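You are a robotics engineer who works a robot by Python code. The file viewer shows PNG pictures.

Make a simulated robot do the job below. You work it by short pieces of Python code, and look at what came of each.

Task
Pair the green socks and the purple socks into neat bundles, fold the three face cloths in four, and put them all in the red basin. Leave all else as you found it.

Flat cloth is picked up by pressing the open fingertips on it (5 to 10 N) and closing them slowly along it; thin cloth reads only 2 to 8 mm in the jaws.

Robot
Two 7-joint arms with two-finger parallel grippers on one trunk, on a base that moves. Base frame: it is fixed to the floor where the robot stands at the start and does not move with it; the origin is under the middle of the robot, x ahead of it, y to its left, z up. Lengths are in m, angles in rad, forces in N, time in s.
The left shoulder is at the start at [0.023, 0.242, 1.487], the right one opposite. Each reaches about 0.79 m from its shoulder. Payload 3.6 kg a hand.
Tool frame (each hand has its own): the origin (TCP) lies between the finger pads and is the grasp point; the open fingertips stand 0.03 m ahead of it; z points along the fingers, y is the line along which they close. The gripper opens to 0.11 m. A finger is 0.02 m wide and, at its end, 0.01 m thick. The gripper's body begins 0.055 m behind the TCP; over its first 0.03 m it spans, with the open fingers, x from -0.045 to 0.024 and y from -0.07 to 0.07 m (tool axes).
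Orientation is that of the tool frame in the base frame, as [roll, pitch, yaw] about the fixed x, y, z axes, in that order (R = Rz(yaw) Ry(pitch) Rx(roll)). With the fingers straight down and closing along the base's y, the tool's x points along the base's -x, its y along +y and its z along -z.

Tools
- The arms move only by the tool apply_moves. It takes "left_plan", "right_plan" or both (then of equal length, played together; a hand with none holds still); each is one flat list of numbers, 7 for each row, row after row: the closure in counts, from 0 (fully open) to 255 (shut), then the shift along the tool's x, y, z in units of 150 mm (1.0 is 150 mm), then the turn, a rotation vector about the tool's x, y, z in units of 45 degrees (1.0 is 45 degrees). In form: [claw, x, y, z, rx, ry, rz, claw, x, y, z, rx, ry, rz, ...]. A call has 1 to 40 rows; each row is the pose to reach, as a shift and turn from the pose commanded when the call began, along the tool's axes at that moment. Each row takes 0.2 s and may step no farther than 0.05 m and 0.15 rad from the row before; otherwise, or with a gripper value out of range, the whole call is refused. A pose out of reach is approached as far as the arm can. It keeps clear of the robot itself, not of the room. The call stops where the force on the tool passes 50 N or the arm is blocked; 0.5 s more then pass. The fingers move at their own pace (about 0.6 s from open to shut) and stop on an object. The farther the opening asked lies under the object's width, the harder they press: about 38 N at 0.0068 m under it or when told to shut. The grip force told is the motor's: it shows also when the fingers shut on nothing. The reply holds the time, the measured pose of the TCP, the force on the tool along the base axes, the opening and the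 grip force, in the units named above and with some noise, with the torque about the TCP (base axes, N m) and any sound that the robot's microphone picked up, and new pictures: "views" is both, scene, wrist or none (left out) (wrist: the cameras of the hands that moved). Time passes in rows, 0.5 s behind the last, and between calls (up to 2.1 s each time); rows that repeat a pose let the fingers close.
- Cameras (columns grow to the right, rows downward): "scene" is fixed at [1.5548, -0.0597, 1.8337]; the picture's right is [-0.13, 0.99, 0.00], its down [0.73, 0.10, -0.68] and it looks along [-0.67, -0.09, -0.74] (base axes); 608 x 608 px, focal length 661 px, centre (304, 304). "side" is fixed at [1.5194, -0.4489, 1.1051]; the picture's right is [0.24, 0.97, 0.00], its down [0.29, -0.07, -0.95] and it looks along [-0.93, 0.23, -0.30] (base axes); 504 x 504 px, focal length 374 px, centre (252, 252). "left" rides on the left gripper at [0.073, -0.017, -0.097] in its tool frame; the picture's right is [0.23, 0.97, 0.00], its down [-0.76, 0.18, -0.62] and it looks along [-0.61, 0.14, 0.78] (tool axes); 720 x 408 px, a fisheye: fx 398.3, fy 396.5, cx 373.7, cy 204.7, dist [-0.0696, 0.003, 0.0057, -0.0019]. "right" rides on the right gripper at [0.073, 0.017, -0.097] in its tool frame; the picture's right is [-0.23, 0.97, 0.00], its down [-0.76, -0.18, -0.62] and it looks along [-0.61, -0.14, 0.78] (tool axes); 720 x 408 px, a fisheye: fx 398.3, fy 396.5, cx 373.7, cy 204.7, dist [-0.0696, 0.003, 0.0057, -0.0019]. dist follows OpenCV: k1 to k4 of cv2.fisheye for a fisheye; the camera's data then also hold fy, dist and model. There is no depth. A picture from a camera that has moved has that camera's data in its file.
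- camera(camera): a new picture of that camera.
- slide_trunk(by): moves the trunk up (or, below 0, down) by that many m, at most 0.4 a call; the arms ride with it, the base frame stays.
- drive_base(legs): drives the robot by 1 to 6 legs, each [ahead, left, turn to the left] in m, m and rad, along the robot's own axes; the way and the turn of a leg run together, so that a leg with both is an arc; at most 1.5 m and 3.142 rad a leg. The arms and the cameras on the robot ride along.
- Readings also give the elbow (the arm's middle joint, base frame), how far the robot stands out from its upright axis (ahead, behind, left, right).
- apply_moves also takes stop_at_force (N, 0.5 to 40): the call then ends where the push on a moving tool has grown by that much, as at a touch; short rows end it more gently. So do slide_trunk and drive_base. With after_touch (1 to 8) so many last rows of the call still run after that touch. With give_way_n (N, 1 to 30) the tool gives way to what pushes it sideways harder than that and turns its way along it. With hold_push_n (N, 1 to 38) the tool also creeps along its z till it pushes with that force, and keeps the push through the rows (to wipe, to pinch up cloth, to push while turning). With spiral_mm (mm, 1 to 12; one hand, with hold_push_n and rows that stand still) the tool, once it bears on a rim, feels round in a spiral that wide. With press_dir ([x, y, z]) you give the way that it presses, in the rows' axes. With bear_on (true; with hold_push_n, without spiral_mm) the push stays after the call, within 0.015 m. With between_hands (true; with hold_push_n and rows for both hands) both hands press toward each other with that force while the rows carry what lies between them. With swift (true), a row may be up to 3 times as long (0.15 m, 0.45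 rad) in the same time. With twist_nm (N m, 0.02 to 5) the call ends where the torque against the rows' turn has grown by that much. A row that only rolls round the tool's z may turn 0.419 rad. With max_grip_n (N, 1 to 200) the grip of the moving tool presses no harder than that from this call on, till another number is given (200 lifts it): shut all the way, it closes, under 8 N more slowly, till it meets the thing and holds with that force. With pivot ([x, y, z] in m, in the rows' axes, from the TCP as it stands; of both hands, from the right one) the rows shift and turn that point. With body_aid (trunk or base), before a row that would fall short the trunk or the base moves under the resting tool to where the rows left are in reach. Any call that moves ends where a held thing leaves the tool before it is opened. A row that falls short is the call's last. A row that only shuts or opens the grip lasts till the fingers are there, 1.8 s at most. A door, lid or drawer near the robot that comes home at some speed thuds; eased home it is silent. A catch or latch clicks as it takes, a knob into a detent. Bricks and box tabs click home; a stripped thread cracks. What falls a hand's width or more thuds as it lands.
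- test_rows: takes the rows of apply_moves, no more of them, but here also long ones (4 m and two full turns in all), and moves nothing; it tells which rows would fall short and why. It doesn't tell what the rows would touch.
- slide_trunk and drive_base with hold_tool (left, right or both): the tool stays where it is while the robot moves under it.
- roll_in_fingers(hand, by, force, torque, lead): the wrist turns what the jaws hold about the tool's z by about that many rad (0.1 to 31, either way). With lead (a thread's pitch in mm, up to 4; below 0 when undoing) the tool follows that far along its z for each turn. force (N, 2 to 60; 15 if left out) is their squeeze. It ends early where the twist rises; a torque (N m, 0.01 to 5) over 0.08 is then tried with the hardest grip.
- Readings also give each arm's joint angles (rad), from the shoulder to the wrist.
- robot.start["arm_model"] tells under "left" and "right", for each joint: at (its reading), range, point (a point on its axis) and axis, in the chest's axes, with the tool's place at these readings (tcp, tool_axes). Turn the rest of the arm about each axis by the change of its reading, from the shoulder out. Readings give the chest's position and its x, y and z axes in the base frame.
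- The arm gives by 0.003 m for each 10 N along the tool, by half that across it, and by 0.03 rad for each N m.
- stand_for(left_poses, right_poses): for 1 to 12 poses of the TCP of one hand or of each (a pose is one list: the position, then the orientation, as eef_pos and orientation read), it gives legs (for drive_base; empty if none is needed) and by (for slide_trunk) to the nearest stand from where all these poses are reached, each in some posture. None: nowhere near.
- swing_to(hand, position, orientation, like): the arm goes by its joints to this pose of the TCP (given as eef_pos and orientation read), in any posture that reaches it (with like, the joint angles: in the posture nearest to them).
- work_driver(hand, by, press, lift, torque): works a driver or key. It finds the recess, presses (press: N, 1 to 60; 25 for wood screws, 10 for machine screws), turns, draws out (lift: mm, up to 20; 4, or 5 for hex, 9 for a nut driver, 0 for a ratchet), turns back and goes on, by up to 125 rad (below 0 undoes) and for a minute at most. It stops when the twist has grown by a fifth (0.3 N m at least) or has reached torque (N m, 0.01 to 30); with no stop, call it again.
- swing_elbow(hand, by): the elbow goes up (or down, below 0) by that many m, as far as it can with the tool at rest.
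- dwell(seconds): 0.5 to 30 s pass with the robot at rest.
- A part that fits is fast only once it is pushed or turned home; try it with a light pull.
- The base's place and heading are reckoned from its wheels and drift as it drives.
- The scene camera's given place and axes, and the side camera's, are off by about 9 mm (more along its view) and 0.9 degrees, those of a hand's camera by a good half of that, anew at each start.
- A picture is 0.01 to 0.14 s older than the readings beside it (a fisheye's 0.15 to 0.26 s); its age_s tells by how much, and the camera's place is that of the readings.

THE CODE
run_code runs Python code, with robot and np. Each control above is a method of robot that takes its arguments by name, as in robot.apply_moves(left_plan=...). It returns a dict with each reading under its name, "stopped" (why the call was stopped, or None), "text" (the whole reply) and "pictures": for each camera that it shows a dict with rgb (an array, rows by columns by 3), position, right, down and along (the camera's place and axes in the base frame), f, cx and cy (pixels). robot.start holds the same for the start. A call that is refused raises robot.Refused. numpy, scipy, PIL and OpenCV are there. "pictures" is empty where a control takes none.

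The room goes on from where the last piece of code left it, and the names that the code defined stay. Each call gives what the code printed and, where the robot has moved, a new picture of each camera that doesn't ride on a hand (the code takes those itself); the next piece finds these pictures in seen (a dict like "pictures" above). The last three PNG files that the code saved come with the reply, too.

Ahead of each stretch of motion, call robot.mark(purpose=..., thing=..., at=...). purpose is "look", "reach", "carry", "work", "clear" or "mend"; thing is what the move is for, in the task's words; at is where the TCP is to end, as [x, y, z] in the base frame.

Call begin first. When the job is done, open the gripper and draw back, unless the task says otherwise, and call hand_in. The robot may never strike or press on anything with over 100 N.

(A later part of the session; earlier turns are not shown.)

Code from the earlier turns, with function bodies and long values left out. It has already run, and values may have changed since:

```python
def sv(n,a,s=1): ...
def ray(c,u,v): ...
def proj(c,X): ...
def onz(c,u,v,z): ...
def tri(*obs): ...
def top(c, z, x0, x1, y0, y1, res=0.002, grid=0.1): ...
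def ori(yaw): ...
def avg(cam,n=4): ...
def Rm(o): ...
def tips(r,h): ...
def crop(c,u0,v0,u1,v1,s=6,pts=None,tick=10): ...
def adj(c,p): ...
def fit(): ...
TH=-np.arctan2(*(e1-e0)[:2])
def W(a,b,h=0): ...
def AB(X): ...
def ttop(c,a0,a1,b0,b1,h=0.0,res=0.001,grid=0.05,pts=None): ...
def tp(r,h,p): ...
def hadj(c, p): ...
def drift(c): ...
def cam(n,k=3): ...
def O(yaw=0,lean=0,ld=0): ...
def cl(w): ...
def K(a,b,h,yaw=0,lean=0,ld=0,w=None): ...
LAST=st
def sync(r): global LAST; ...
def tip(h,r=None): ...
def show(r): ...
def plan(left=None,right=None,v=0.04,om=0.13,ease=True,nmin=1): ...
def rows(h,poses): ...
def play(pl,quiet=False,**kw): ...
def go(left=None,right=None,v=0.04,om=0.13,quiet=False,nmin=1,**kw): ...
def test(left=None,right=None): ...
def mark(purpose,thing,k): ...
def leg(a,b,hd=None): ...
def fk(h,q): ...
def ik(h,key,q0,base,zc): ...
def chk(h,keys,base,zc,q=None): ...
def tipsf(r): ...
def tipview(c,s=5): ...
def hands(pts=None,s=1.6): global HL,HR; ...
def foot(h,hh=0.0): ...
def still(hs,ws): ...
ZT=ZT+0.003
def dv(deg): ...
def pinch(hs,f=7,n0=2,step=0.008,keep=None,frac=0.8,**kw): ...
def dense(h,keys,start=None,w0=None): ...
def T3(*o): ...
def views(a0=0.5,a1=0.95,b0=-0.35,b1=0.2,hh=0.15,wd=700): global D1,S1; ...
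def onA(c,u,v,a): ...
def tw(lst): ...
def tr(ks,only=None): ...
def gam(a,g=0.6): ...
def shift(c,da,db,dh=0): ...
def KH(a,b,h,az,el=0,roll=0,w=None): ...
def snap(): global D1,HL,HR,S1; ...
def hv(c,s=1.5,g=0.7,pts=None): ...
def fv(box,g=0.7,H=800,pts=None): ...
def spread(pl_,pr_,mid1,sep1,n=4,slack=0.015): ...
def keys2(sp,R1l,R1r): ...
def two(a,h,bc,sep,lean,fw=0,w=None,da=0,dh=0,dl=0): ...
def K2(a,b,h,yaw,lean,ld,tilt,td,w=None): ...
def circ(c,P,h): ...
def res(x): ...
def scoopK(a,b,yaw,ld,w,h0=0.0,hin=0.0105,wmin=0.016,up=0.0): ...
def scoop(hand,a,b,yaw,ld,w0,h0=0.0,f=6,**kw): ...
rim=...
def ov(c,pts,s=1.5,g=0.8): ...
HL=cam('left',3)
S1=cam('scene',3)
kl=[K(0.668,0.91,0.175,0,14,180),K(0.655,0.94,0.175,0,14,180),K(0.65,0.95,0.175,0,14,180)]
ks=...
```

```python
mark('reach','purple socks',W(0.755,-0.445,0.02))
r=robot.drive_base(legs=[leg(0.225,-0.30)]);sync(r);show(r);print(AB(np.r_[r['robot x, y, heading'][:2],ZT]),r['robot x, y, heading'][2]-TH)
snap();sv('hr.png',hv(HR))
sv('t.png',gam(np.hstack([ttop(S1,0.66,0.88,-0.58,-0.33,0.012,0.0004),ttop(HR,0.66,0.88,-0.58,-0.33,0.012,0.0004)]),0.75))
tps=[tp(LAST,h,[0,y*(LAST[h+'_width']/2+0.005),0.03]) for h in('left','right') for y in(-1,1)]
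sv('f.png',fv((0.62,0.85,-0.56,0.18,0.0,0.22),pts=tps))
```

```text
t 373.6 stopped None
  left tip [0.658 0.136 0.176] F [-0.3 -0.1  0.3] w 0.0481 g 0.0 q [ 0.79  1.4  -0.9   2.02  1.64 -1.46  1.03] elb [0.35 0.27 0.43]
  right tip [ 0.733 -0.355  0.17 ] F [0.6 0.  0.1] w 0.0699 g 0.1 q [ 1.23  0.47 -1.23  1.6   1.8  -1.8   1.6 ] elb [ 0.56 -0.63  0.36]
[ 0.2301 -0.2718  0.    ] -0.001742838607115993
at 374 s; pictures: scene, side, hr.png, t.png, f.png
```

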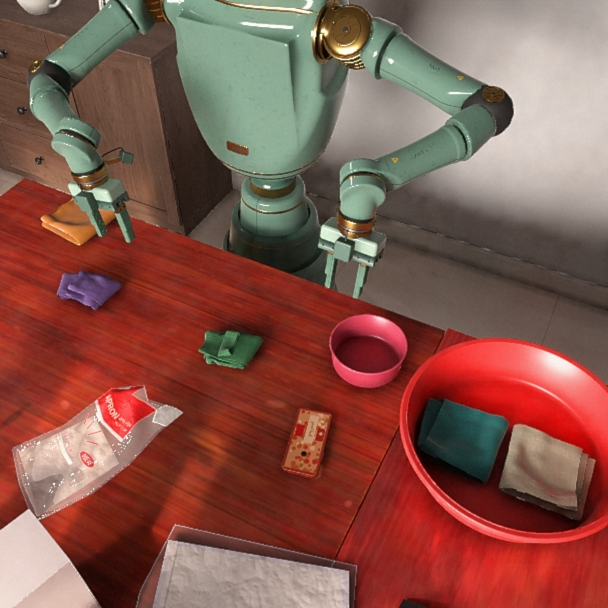

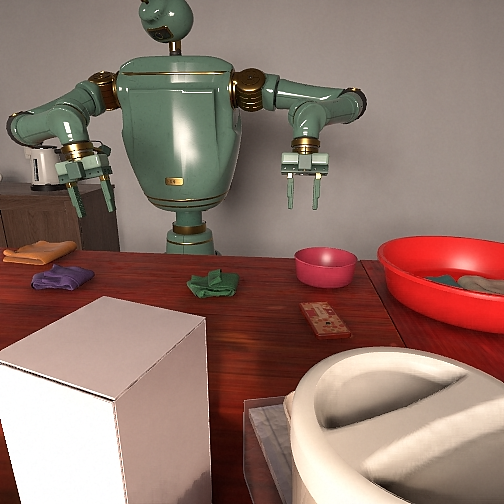

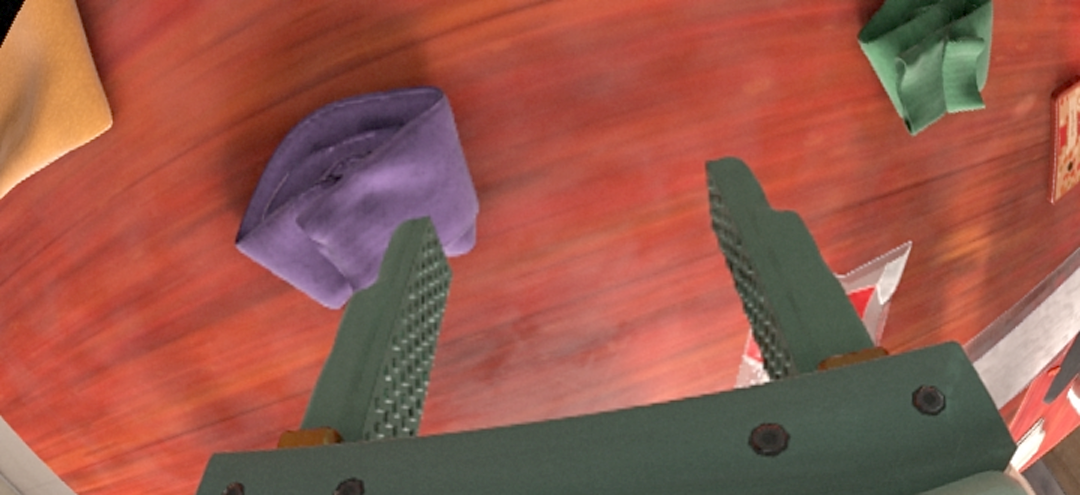

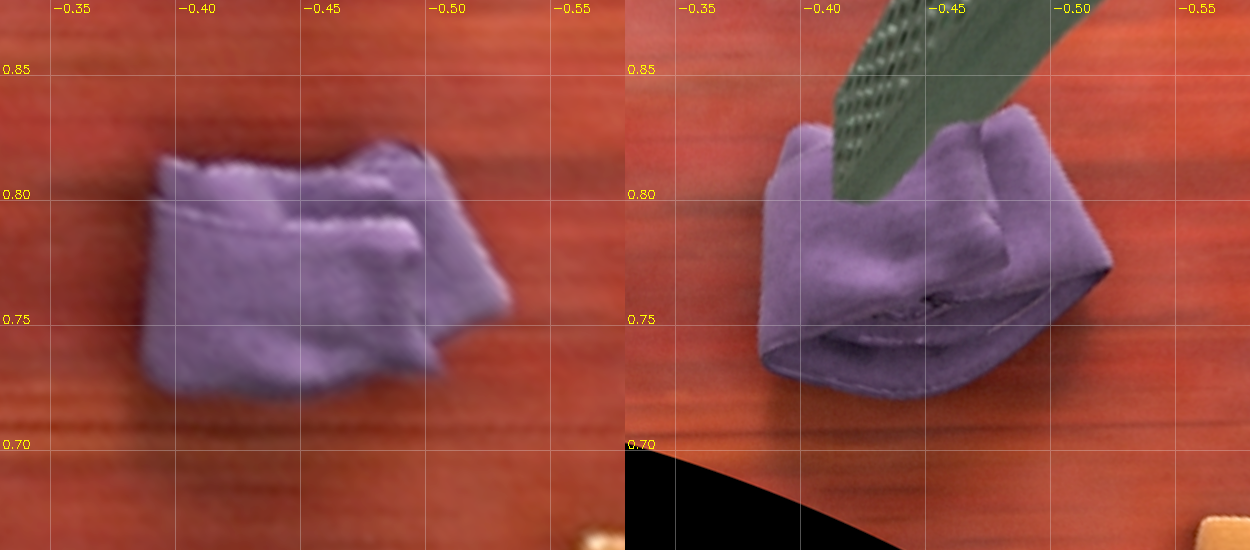

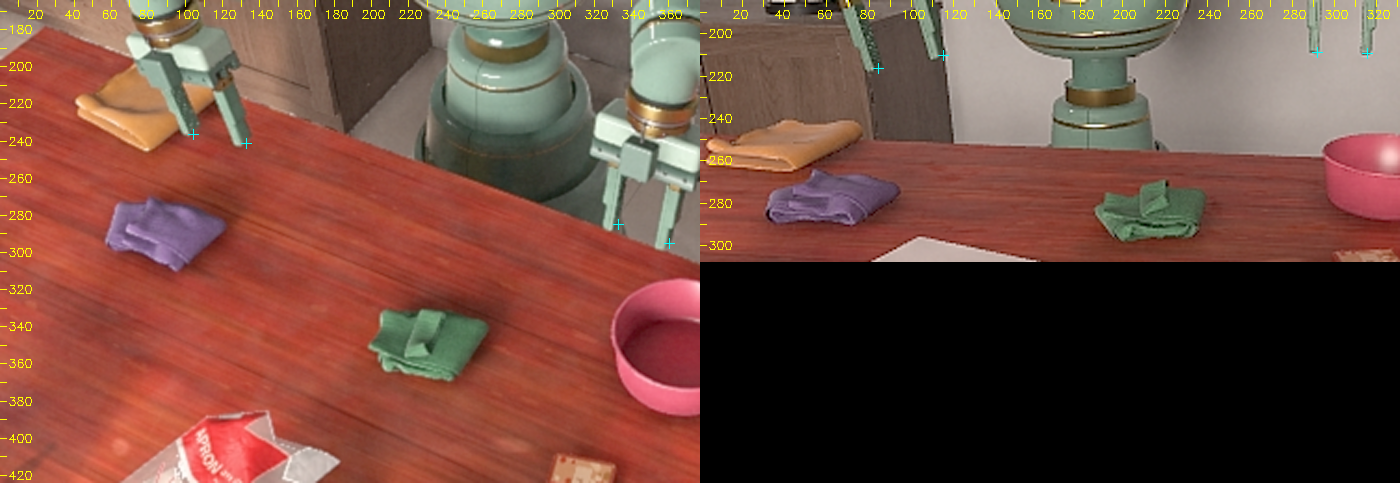

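```python
HR=cam('right',3);S1=cam('scene',3);D1=cam('side',3)
sv('a.png',gam(crop(HR,145,45,335,215,6),0.6))
sv('b.png',np.hstack([gam(crop(S1,50,260,130,320,9),0.6),gam(crop(D1,25,250,105,310,9),0.6)]))
print(AB(HR['position']))
```

```text
[ 0.6536 -0.3673  0.2971]
at 374 s; pictures: a.png, b.png
```

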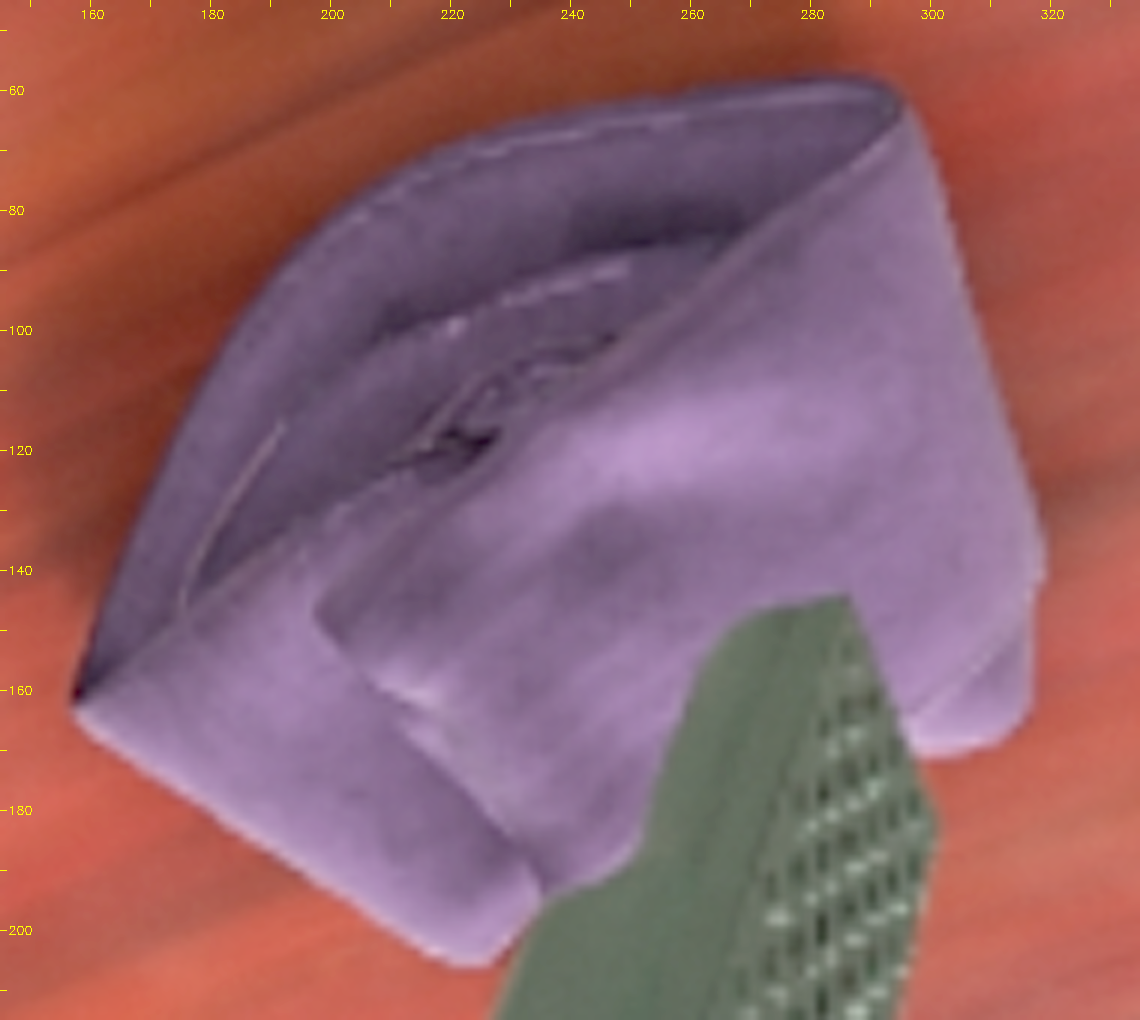

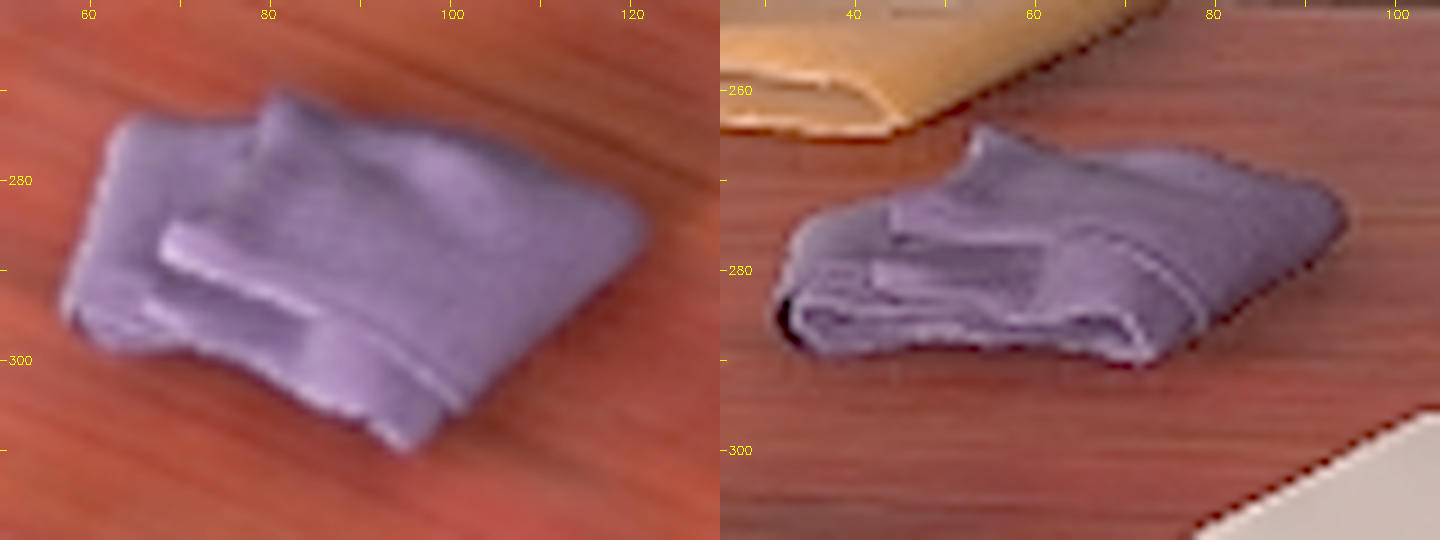

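```python
kh=scoopK(0.784,-0.441,90,180,0.074,h0=0.003,hin=0.02,wmin=0.025,up=0.045)
ks=[K(0.742,-0.41,0.115,50,12,200,w=0.072),kh]
test(right=ks)
r=go(right=ks,v=0.035,om=0.14)
snap();sv('hr.png',hv(HR,pts=foot('right',0.003)[:]+foot('right',0.025)))
sv('t.png',gam(np.hstack([ttop(HR,0.66,0.88,-0.58,-0.33,0.004,0.0004),ttop(HR,0.66,0.88,-0.58,-0.33,0.028,0.0004)]),0.75))
sv('f.png',fv((0.68,0.85,-0.56,-0.35,0.0,0.12)))
```

```text
every row is in reach
t 376.7 stopped None
  left tip [0.658 0.138 0.175] F [-0.1  0.  -0.1] w 0.0481 g 0.1 q [ 0.79  1.4  -0.9   2.02  1.64 -1.46  1.03] elb [0.35 0.27 0.44]
  right tip [ 0.748 -0.44   0.059] F [0.  0.1 0.2] w 0.0729 g 0.0 q [ 1.04  0.57 -1.33  1.59  1.3  -1.58 -0.09] elb [ 0.52 -0.66  0.32]
  | right joints allow a turn about the tool's z of: [3.84, -2.967]
at 377 s; pictures: scene, side, hr.png, t.png, f.png
```

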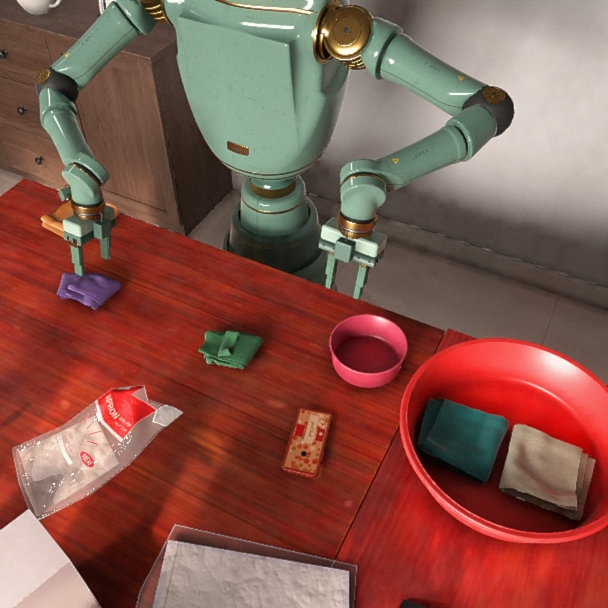

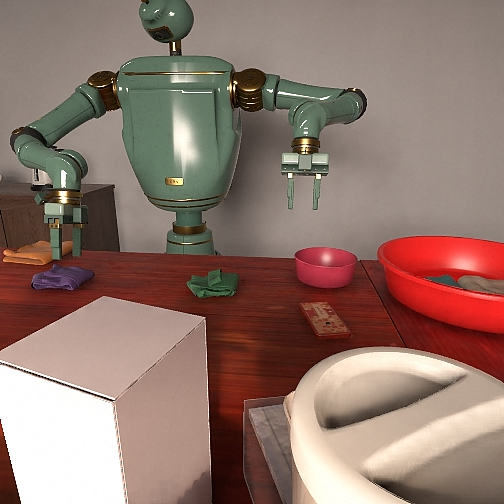

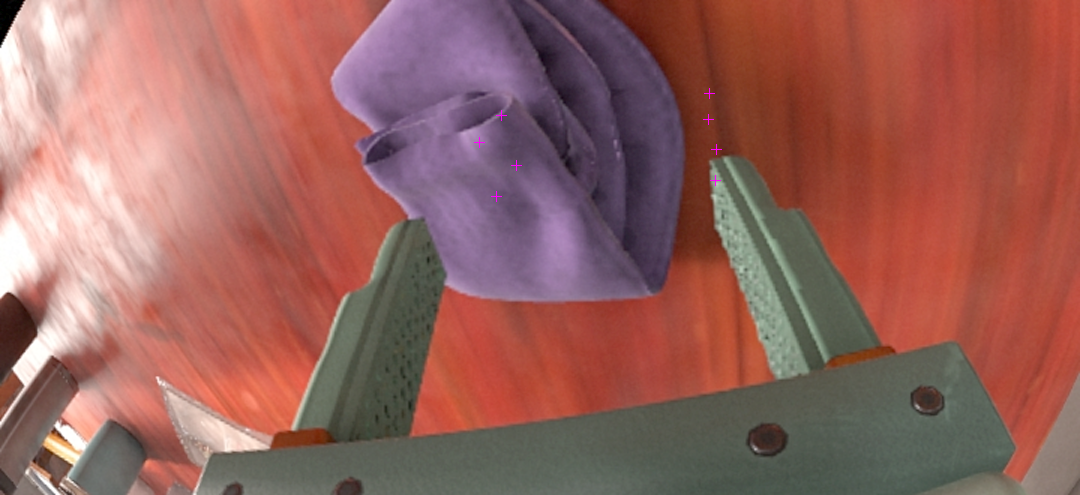

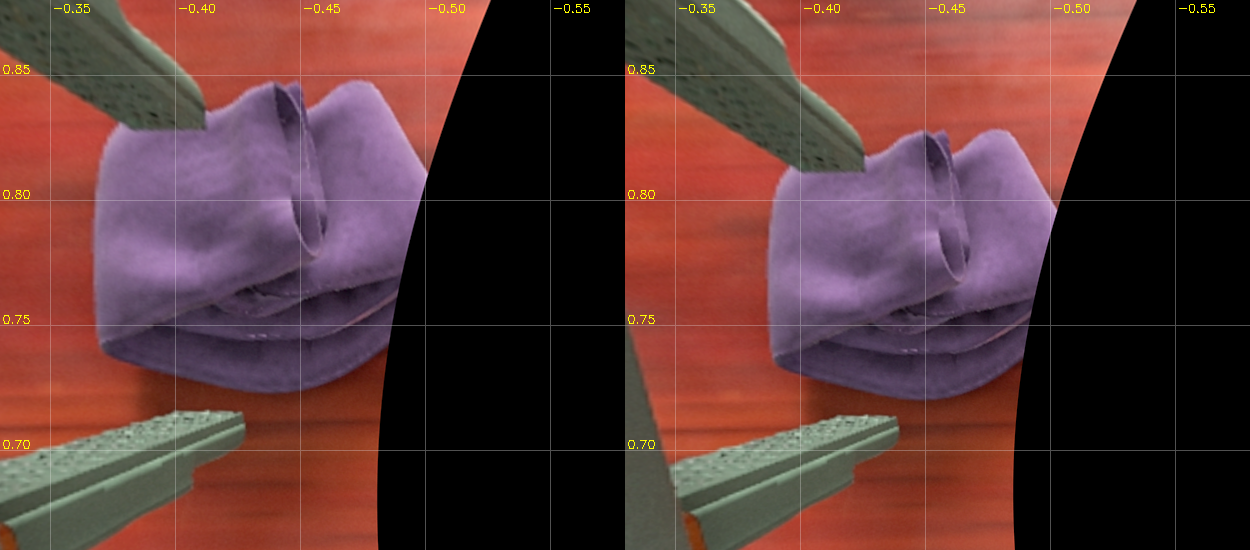

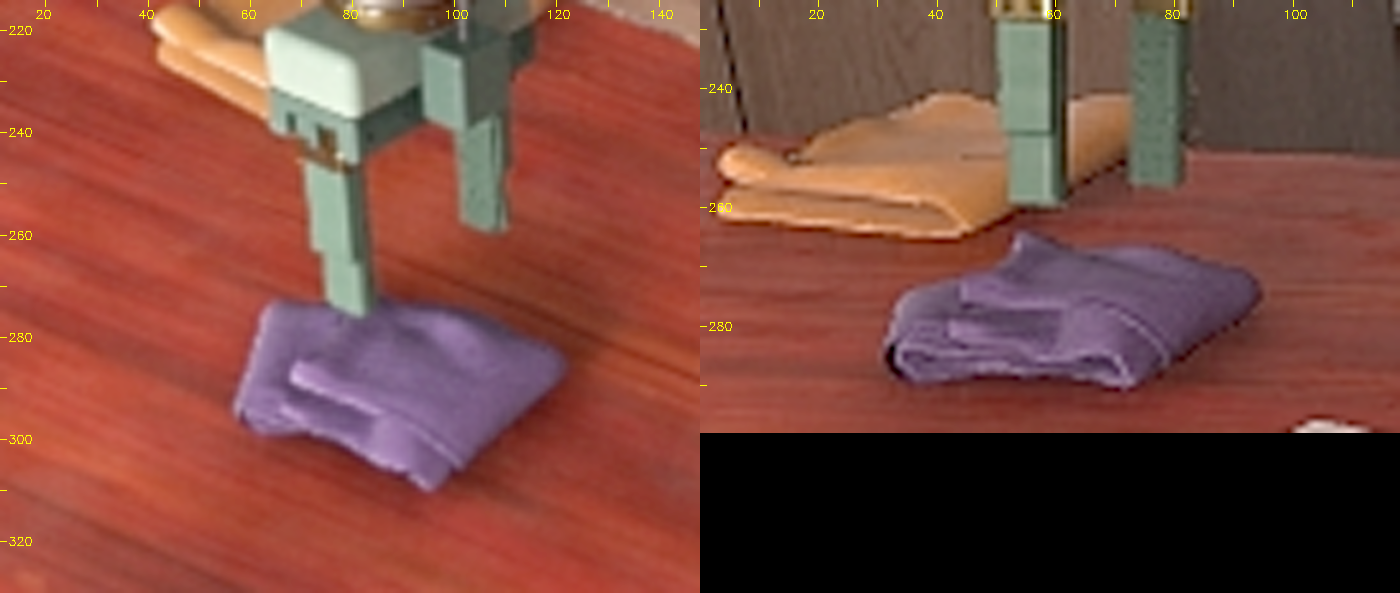

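```python
PK=dict(h0=0.003,hin=0.02,wmin=0.025)
k=scoopK(0.789,-0.437,90,180,0.076,up=0.003,**PK)
r=go(right=[k],v=0.015,stop_at_force=8)
snap();sv('hr.png',hv(HR));sv('f.png',fv((0.68,0.85,-0.56,-0.35,0.0,0.08)))
print([AB(tp(LAST,'right',[0,y*(LAST['right_width']/2+d),0.03])).round(4) for y in(-1,1) for d in(0,0.01)])
```

```text
t 378.9 stopped None
  left tip [0.658 0.138 0.175] F [-0.1 -0.1  0.1] w 0.0481 g 0.0 q [ 0.79  1.4  -0.9   2.02  1.64 -1.46  1.03] elb [0.35 0.27 0.44]
  right tip [ 0.752 -0.437  0.017] F [-0.1  0.1  0.3] w 0.0759 g 0.1 q [ 0.99  0.52 -1.34  1.46  1.21 -1.47 -0.16] elb [ 0.51 -0.65  0.3 ]
  | right joints allow a turn about the tool's z of: [3.84, -2.967]
[array([ 0.7891, -0.4371,  0.0262]), array([ 0.7988, -0.4372,  0.0285]), array([ 0.7152, -0.4366,  0.0086]), array([ 0.7055, -0.4366,  0.0063])]
at 380 s; pictures: scene, side, hr.png, f.png
```

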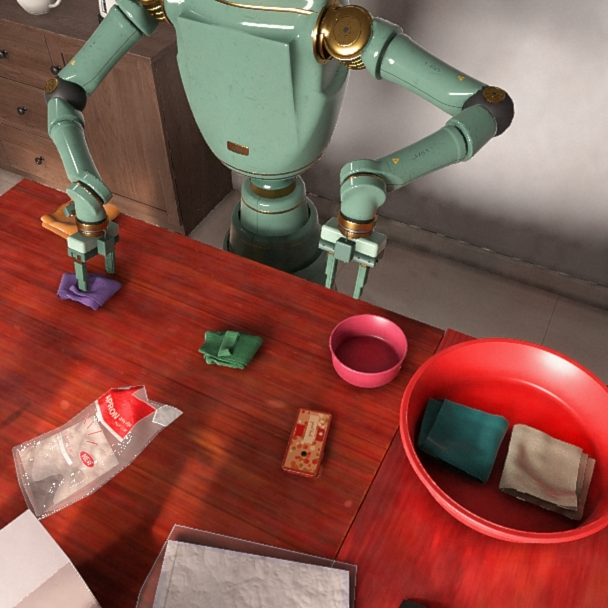

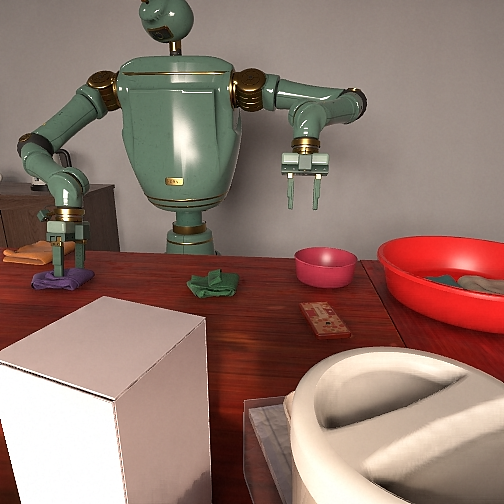

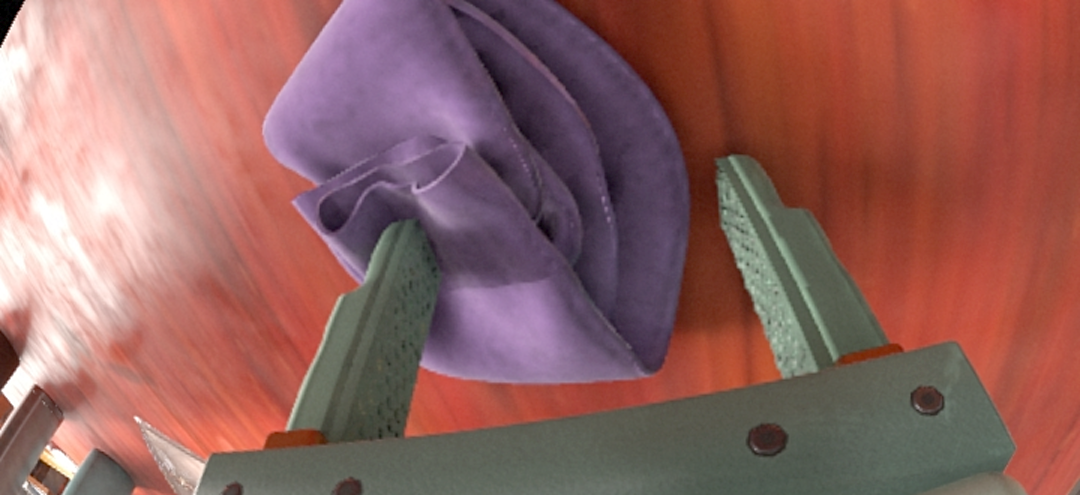

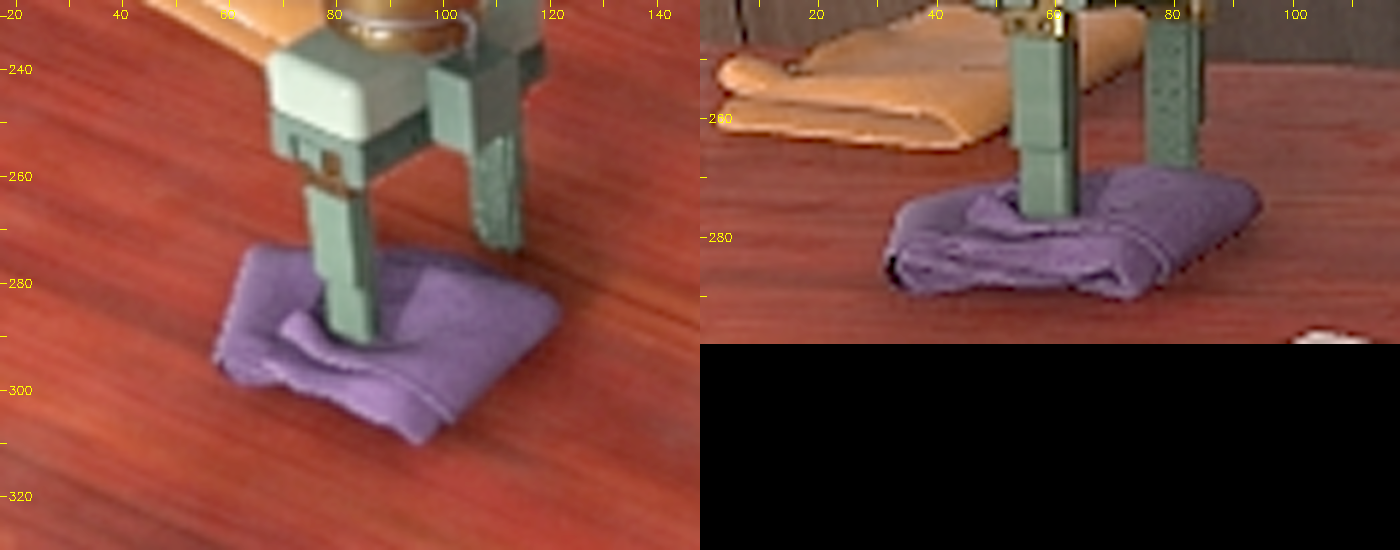

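```python
def scoop2(hand,a,b,yaw,ld,w0,pk,f=6,up=0.001,step=0.008,**kw):
    n=int(np.ceil(w0/step));ws=[w0]*3+[w0*(1-(i+1)/n) for i in range(n)]+[0.0]
    return play({hand:[scoopK(a,b,yaw,ld,w,up=up,**pk) for w in ws]},hold_push_n=f,**kw)
PK=dict(h0=0.003,hin=0.016,wmin=0.022)
r=scoop2('right',0.789,-0.437,90,180,0.076,PK,max_grip_n=20)
snap();sv('hr.png',hv(HR));sv('f.png',fv((0.68,0.85,-0.56,-0.35,0.0,0.08)))
```

```text
t 384.8 stopped None
  left tip [0.658 0.138 0.175] F [ 0.  -0.1  0. ] w 0.0481 g 0.0 q [ 0.79  1.4  -0.9   2.02  1.64 -1.46  1.03] elb [0.35 0.27 0.44]
  right tip [ 0.781 -0.437  0.012] F [-1.5  1.   5.8] w 0.0111 g 18.5 q [ 0.91  0.54 -1.35  1.5   0.77 -1.25 -0.08] elb [ 0.49 -0.65  0.29]
  | right joints allow a turn about the tool's z of: [4.014, -3.665]
at 385 s; pictures: scene, side, hr.png, f.png
```

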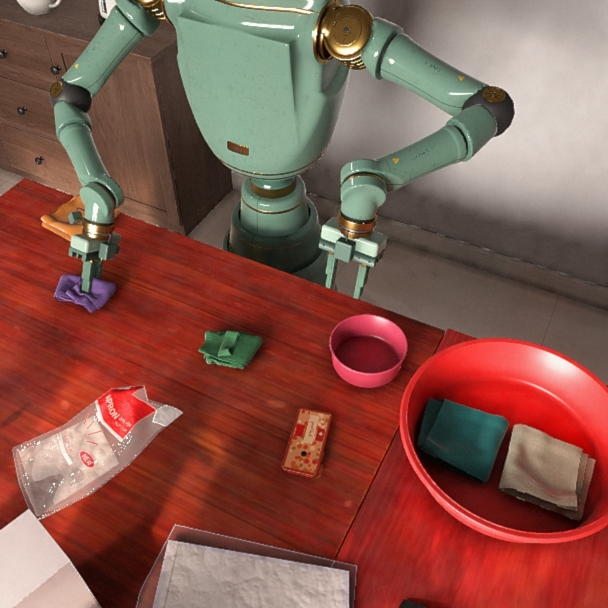

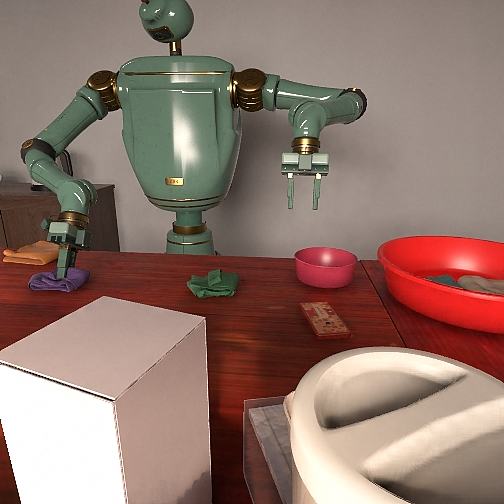

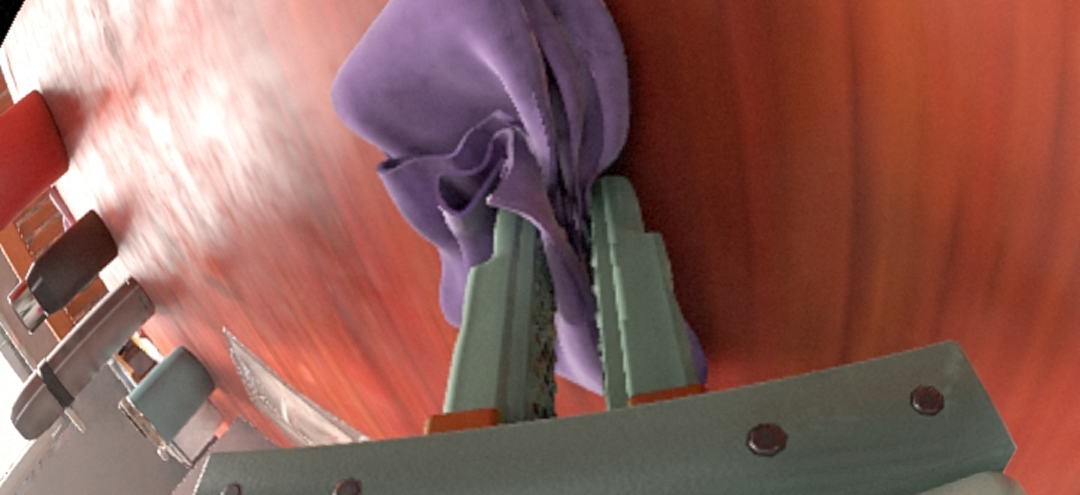

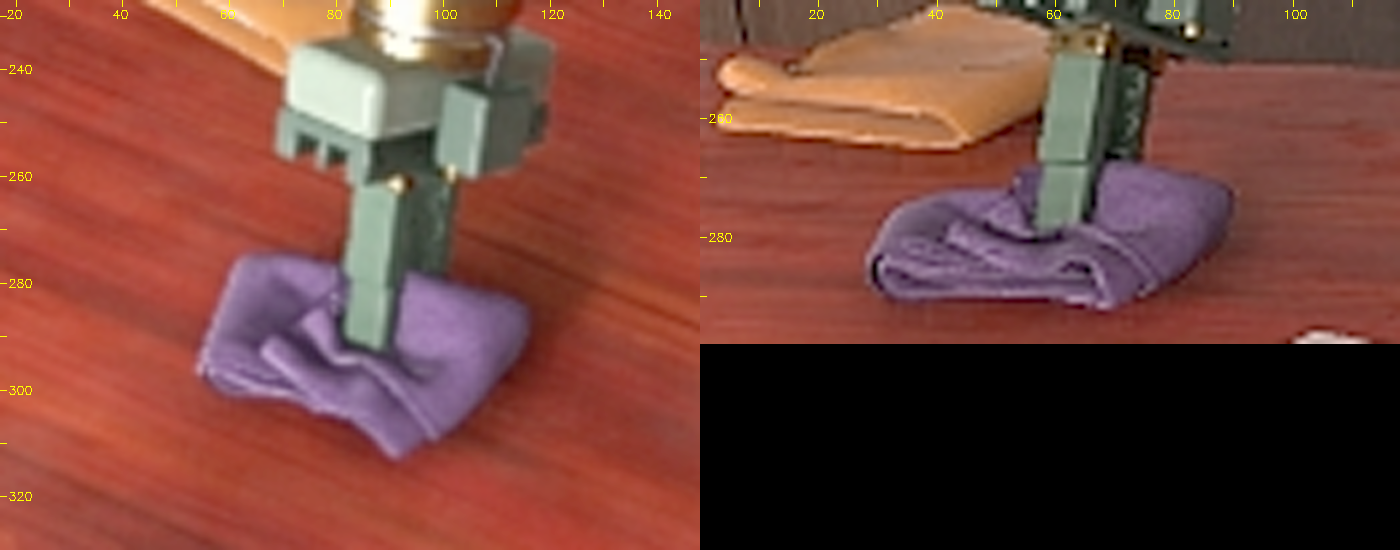

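```python
mark('carry','purple socks',W(0.755,0.585,0.045))
ks=[K(0.779,-0.437,0.04,90,34,180),K(0.772,-0.445,0.105,90,42,180)]
r=go(right=ks,v=0.02)
snap();sv('hr.png',hv(HR));sv('f.png',fv((0.7,0.88,-0.56,-0.34,0.0,0.16)))
```

```text
t 386.4 stopped None
  left tip [0.658 0.138 0.175] F [ 0.1  0.1 -0.5] w 0.0481 g 0.2 q [ 0.79  1.4  -0.9   2.02  1.64 -1.46  1.03] elb [0.35 0.27 0.44]
  right tip [ 0.773 -0.445  0.104] F [-0.8  0.2 -0.3] w 0.0104 g 19.6 q [ 0.89  0.68 -1.28  1.87  0.66 -1.45  0.1 ] elb [ 0.48 -0.69  0.3 ]
  | right joints allow a turn about the tool's z of: [3.665, -4.014]
at 389 s; pictures: scene, side, hr.png, f.png
```

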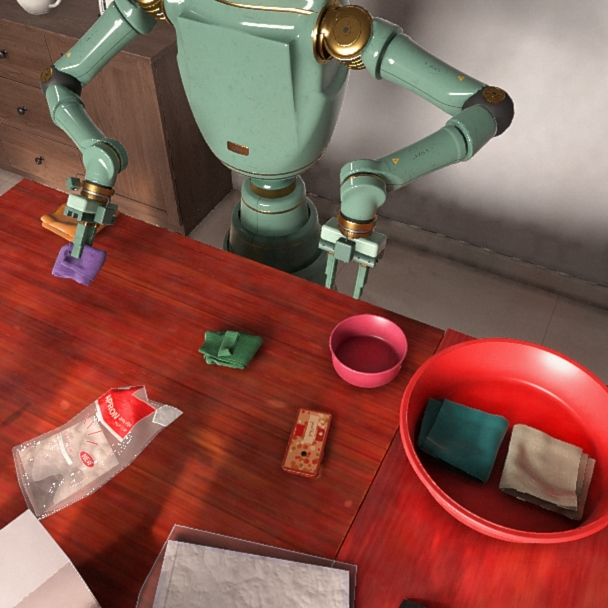

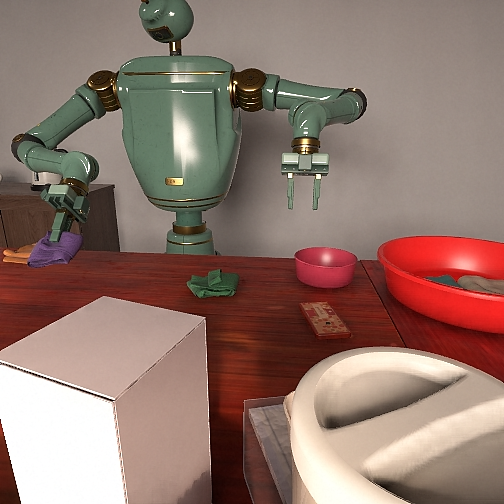

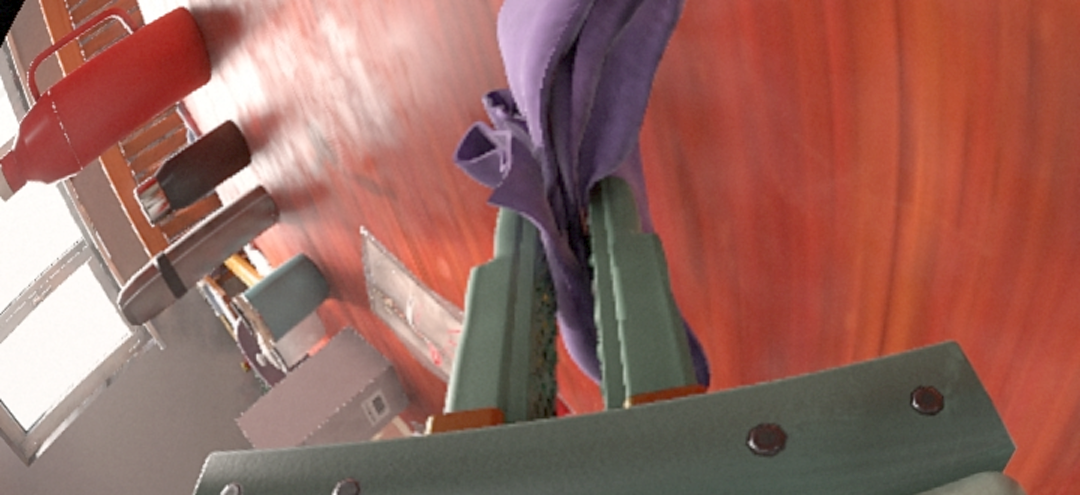

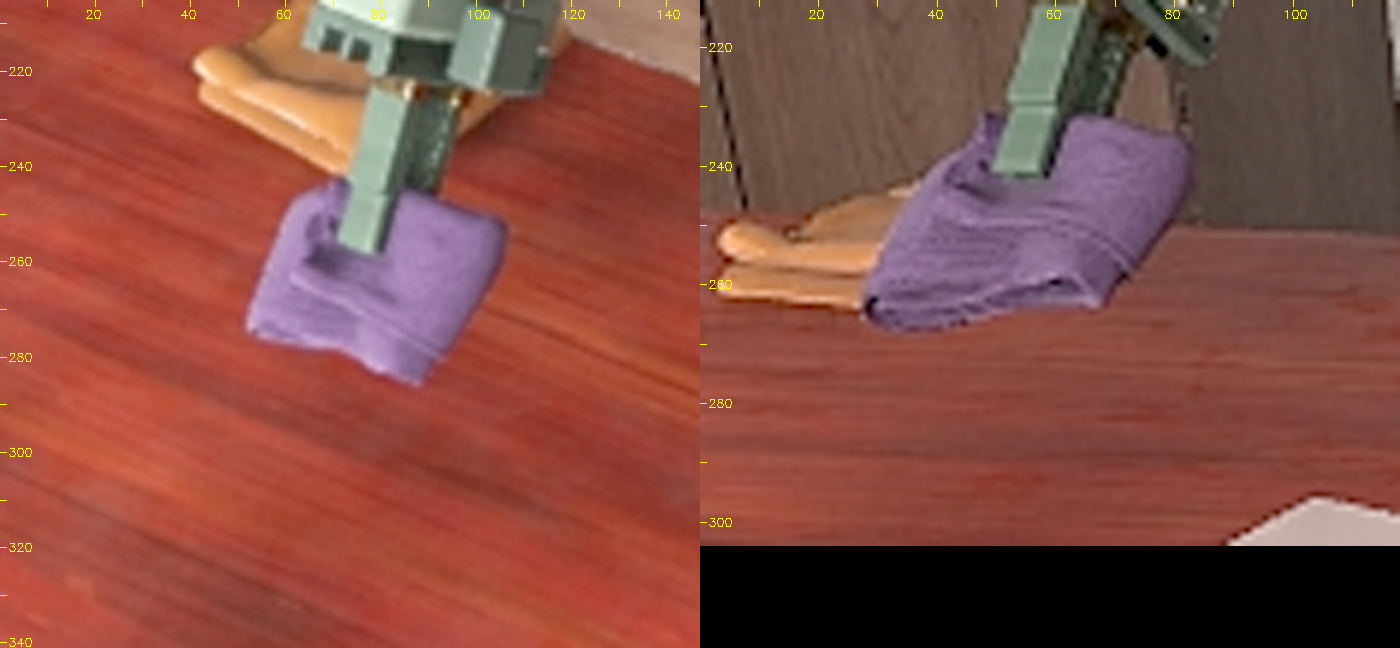

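```python
mark('reach','orange face cloth',W(0.587,-0.57,0.008))
r=robot.drive_base(legs=[leg(0.225,-0.39)]);sync(r);show(r);print(AB(np.r_[r['robot x, y, heading'][:2],ZT]))
kr=[K(0.765,-0.66,0.135,90,42,180),K(0.75,-0.76,0.16,90,42,180),K(0.74,-0.80,0.17,90,42,180)]
kl=[K(0.625,-0.25,0.145,0,10,120,w=0.048),K(0.592,-0.50,0.095,0,12,90,w=0.048),K(0.587,-0.563,0.056,0,11,90,w=0.048)]
test(left=kl,right=kr)
```

```text
t 393.8 stopped None
  left tip [0.652 0.018 0.176] F [-0.3 -0.3  0.3] w 0.0481 g 0.0 q [ 0.79  1.4  -0.9   2.02  1.64 -1.46  1.03] elb [0.35 0.15 0.44]
  right tip [ 0.766 -0.564  0.103] F [-0.9  0.2 -0.3] w 0.0104 g 19.5 q [ 0.89  0.68 -1.28  1.87  0.66 -1.45  0.1 ] elb [ 0.47 -0.81  0.3 ]
[ 0.2245 -0.3893  0.    ]
every row is in reach
at 394 s; pictures: scene, side
```

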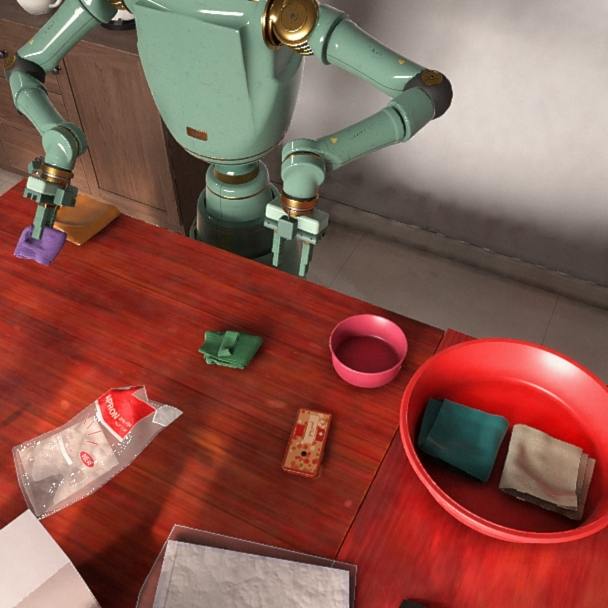

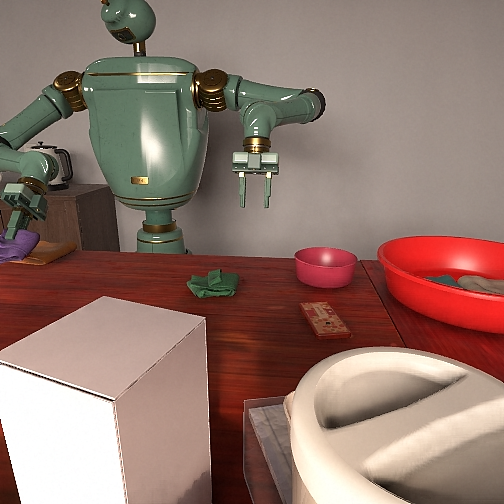

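```python
r=go(left=kl,right=kr,v=0.042)
snap();sv('hl.png',hv(HL,pts=foot('left',0.012)))
sv('t.png',np.hstack([ttop(S1,0.48,0.72,-0.75,-0.48,0.012,0.0005),ttop(HL,0.48,0.72,-0.75,-0.48,0.012,0.0005)]))
sv('hr.png',hv(HR))
```

```text
t 398.0 stopped None
  left tip [ 0.588 -0.563  0.056] F [0.1 0.1 0.4] w 0.0481 g 0.0 q [ 0.93 -0.2  -1.38  1.24  1.33 -1.71  1.88] elb [ 0.51 -0.24  0.28]
  right tip [ 0.74 -0.8   0.17] F [-0.6  0.1 -0.2] w 0.0104 g 19.1 q [ 0.9   1.37 -1.18  1.97  0.89 -0.86 -0.38] elb [ 0.35 -0.93  0.43]
  | left joints allow a turn about the tool's z of: [4.887, -1.047]
  | right joints allow a turn about the tool's z of: [3.491, -2.618]
at 398 s; pictures: scene, side, hl.png, t.png, hr.png
```

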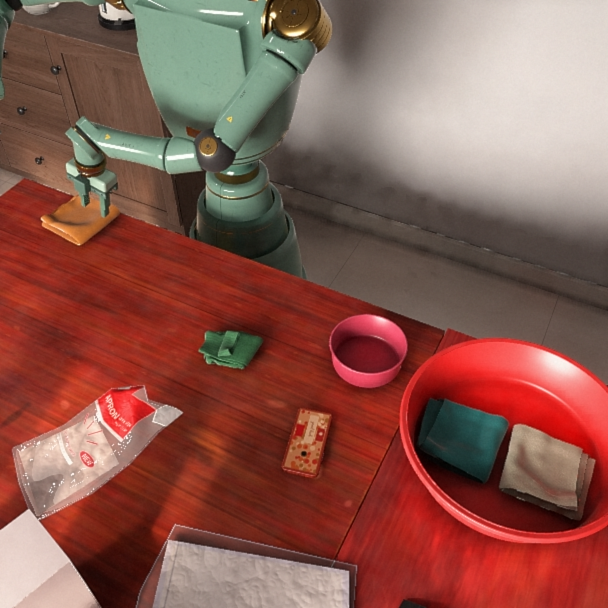

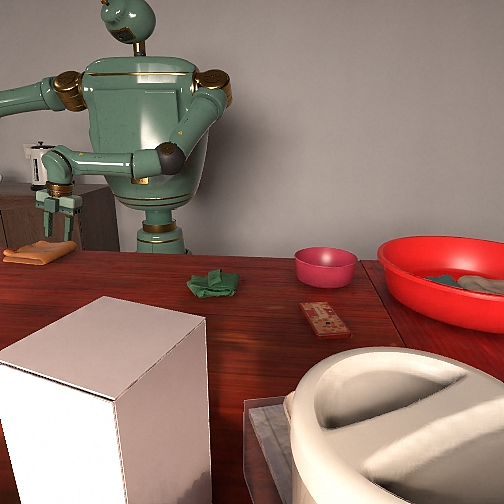

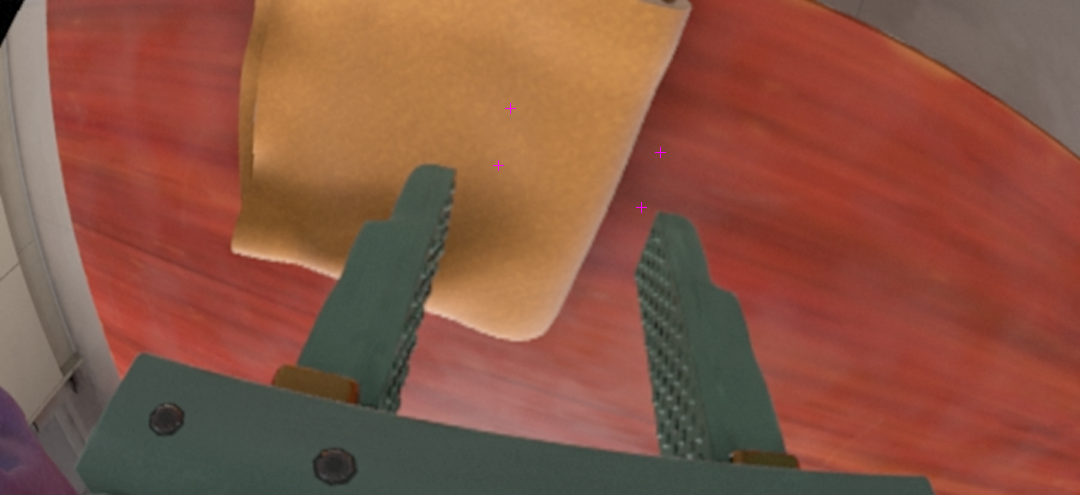

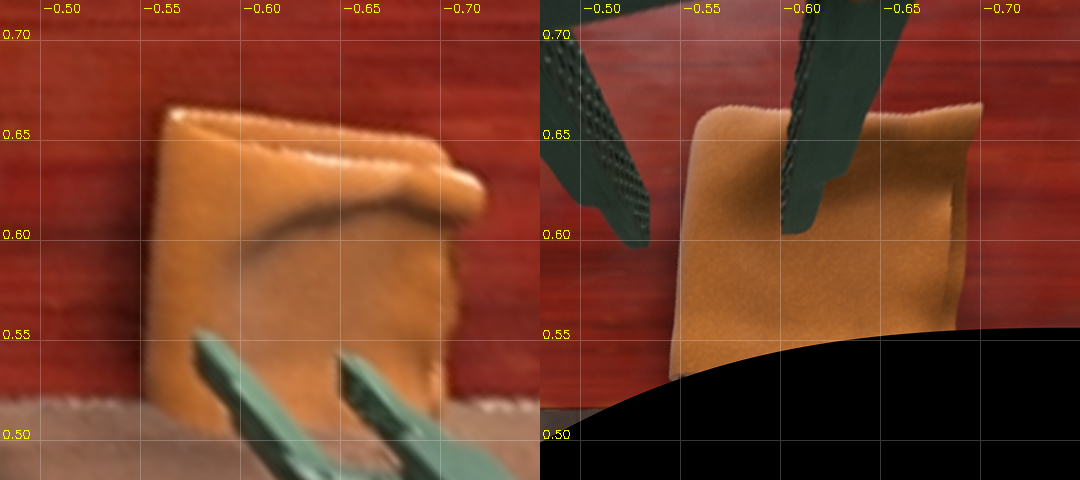

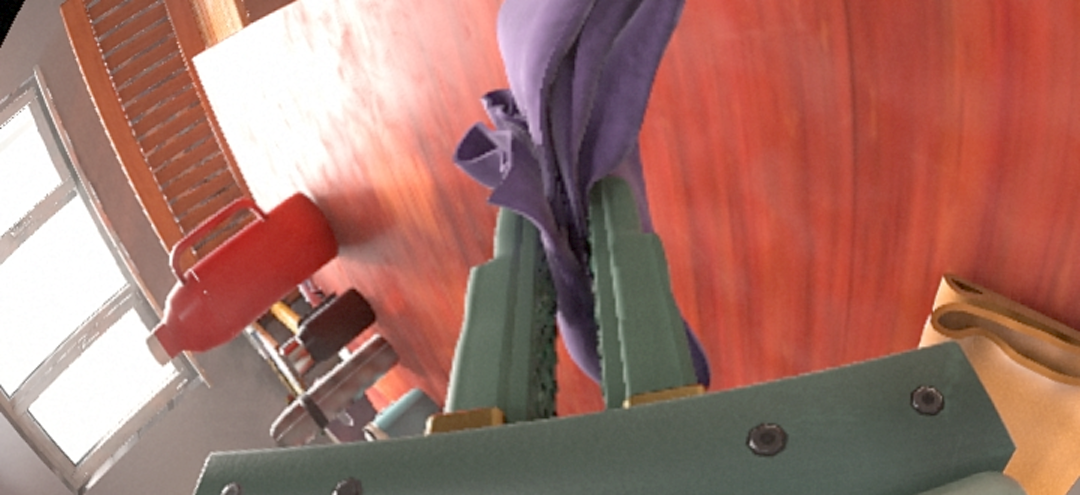

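```python
k=scoopK(0.591,-0.587,-3,87,0.048,up=0.002)
r=go(left=[k],v=0.022,quiet=True)
r=scoop('left',0.591,-0.587,-3,87,0.048,max_grip_n=25)
HL0=cam('left',1)
if r['left_width']>0.007:
    mark('carry','orange face cloth',W(0.745,0.482,0.045))
    r=go(left=[K(0.591,-0.583,0.05,-3,28,87),K(0.594,-0.573,0.12,-2,34,88),K(0.62,-0.53,0.19,0,38,90)],v=0.03)
snap();sv('hl.png',np.vstack([hv(HL0,s=1.2),hv(HL,s=1.2)]));sv('f.png',fv((0.52,0.72,-0.68,-0.42,0,0.25)))
```

```text
t 403.0 stopped None
  left tip [ 0.592 -0.581  0.006] F [0.7 1.5 6. ] w 0.0148 g 21.2 q [ 0.82 -0.16 -1.35  1.13  1.19 -1.3   1.49] elb [ 0.49 -0.23  0.26]
  right tip [ 0.74 -0.8   0.17] F [-0.6  0.2 -0.2] w 0.0104 g 19.3 q [ 0.9   1.37 -1.18  1.97  0.89 -0.86 -0.38] elb [ 0.35 -0.93  0.43]
  | left joints allow a turn about the tool's z of: [4.538, -1.571]
t 404.9 stopped None
  left tip [ 0.619 -0.53   0.188] F [-0.3  0.   0. ] w 0.0137 g 19.8 q [ 0.96  0.15 -1.14  1.75  1.47 -1.51  1.76] elb [ 0.53 -0.13  0.28]
  right tip [ 0.74 -0.8   0.17] F [-0.6  0.2 -0.4] w 0.0104 g 19.2 q [ 0.9   1.37 -1.18  1.97  0.89 -0.86 -0.38] elb [ 0.35 -0.93  0.43]
  | left joints allow a turn about the tool's z of: [4.712, -1.222]
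at 407 s; pictures: scene, side, hl.png, f.png
```

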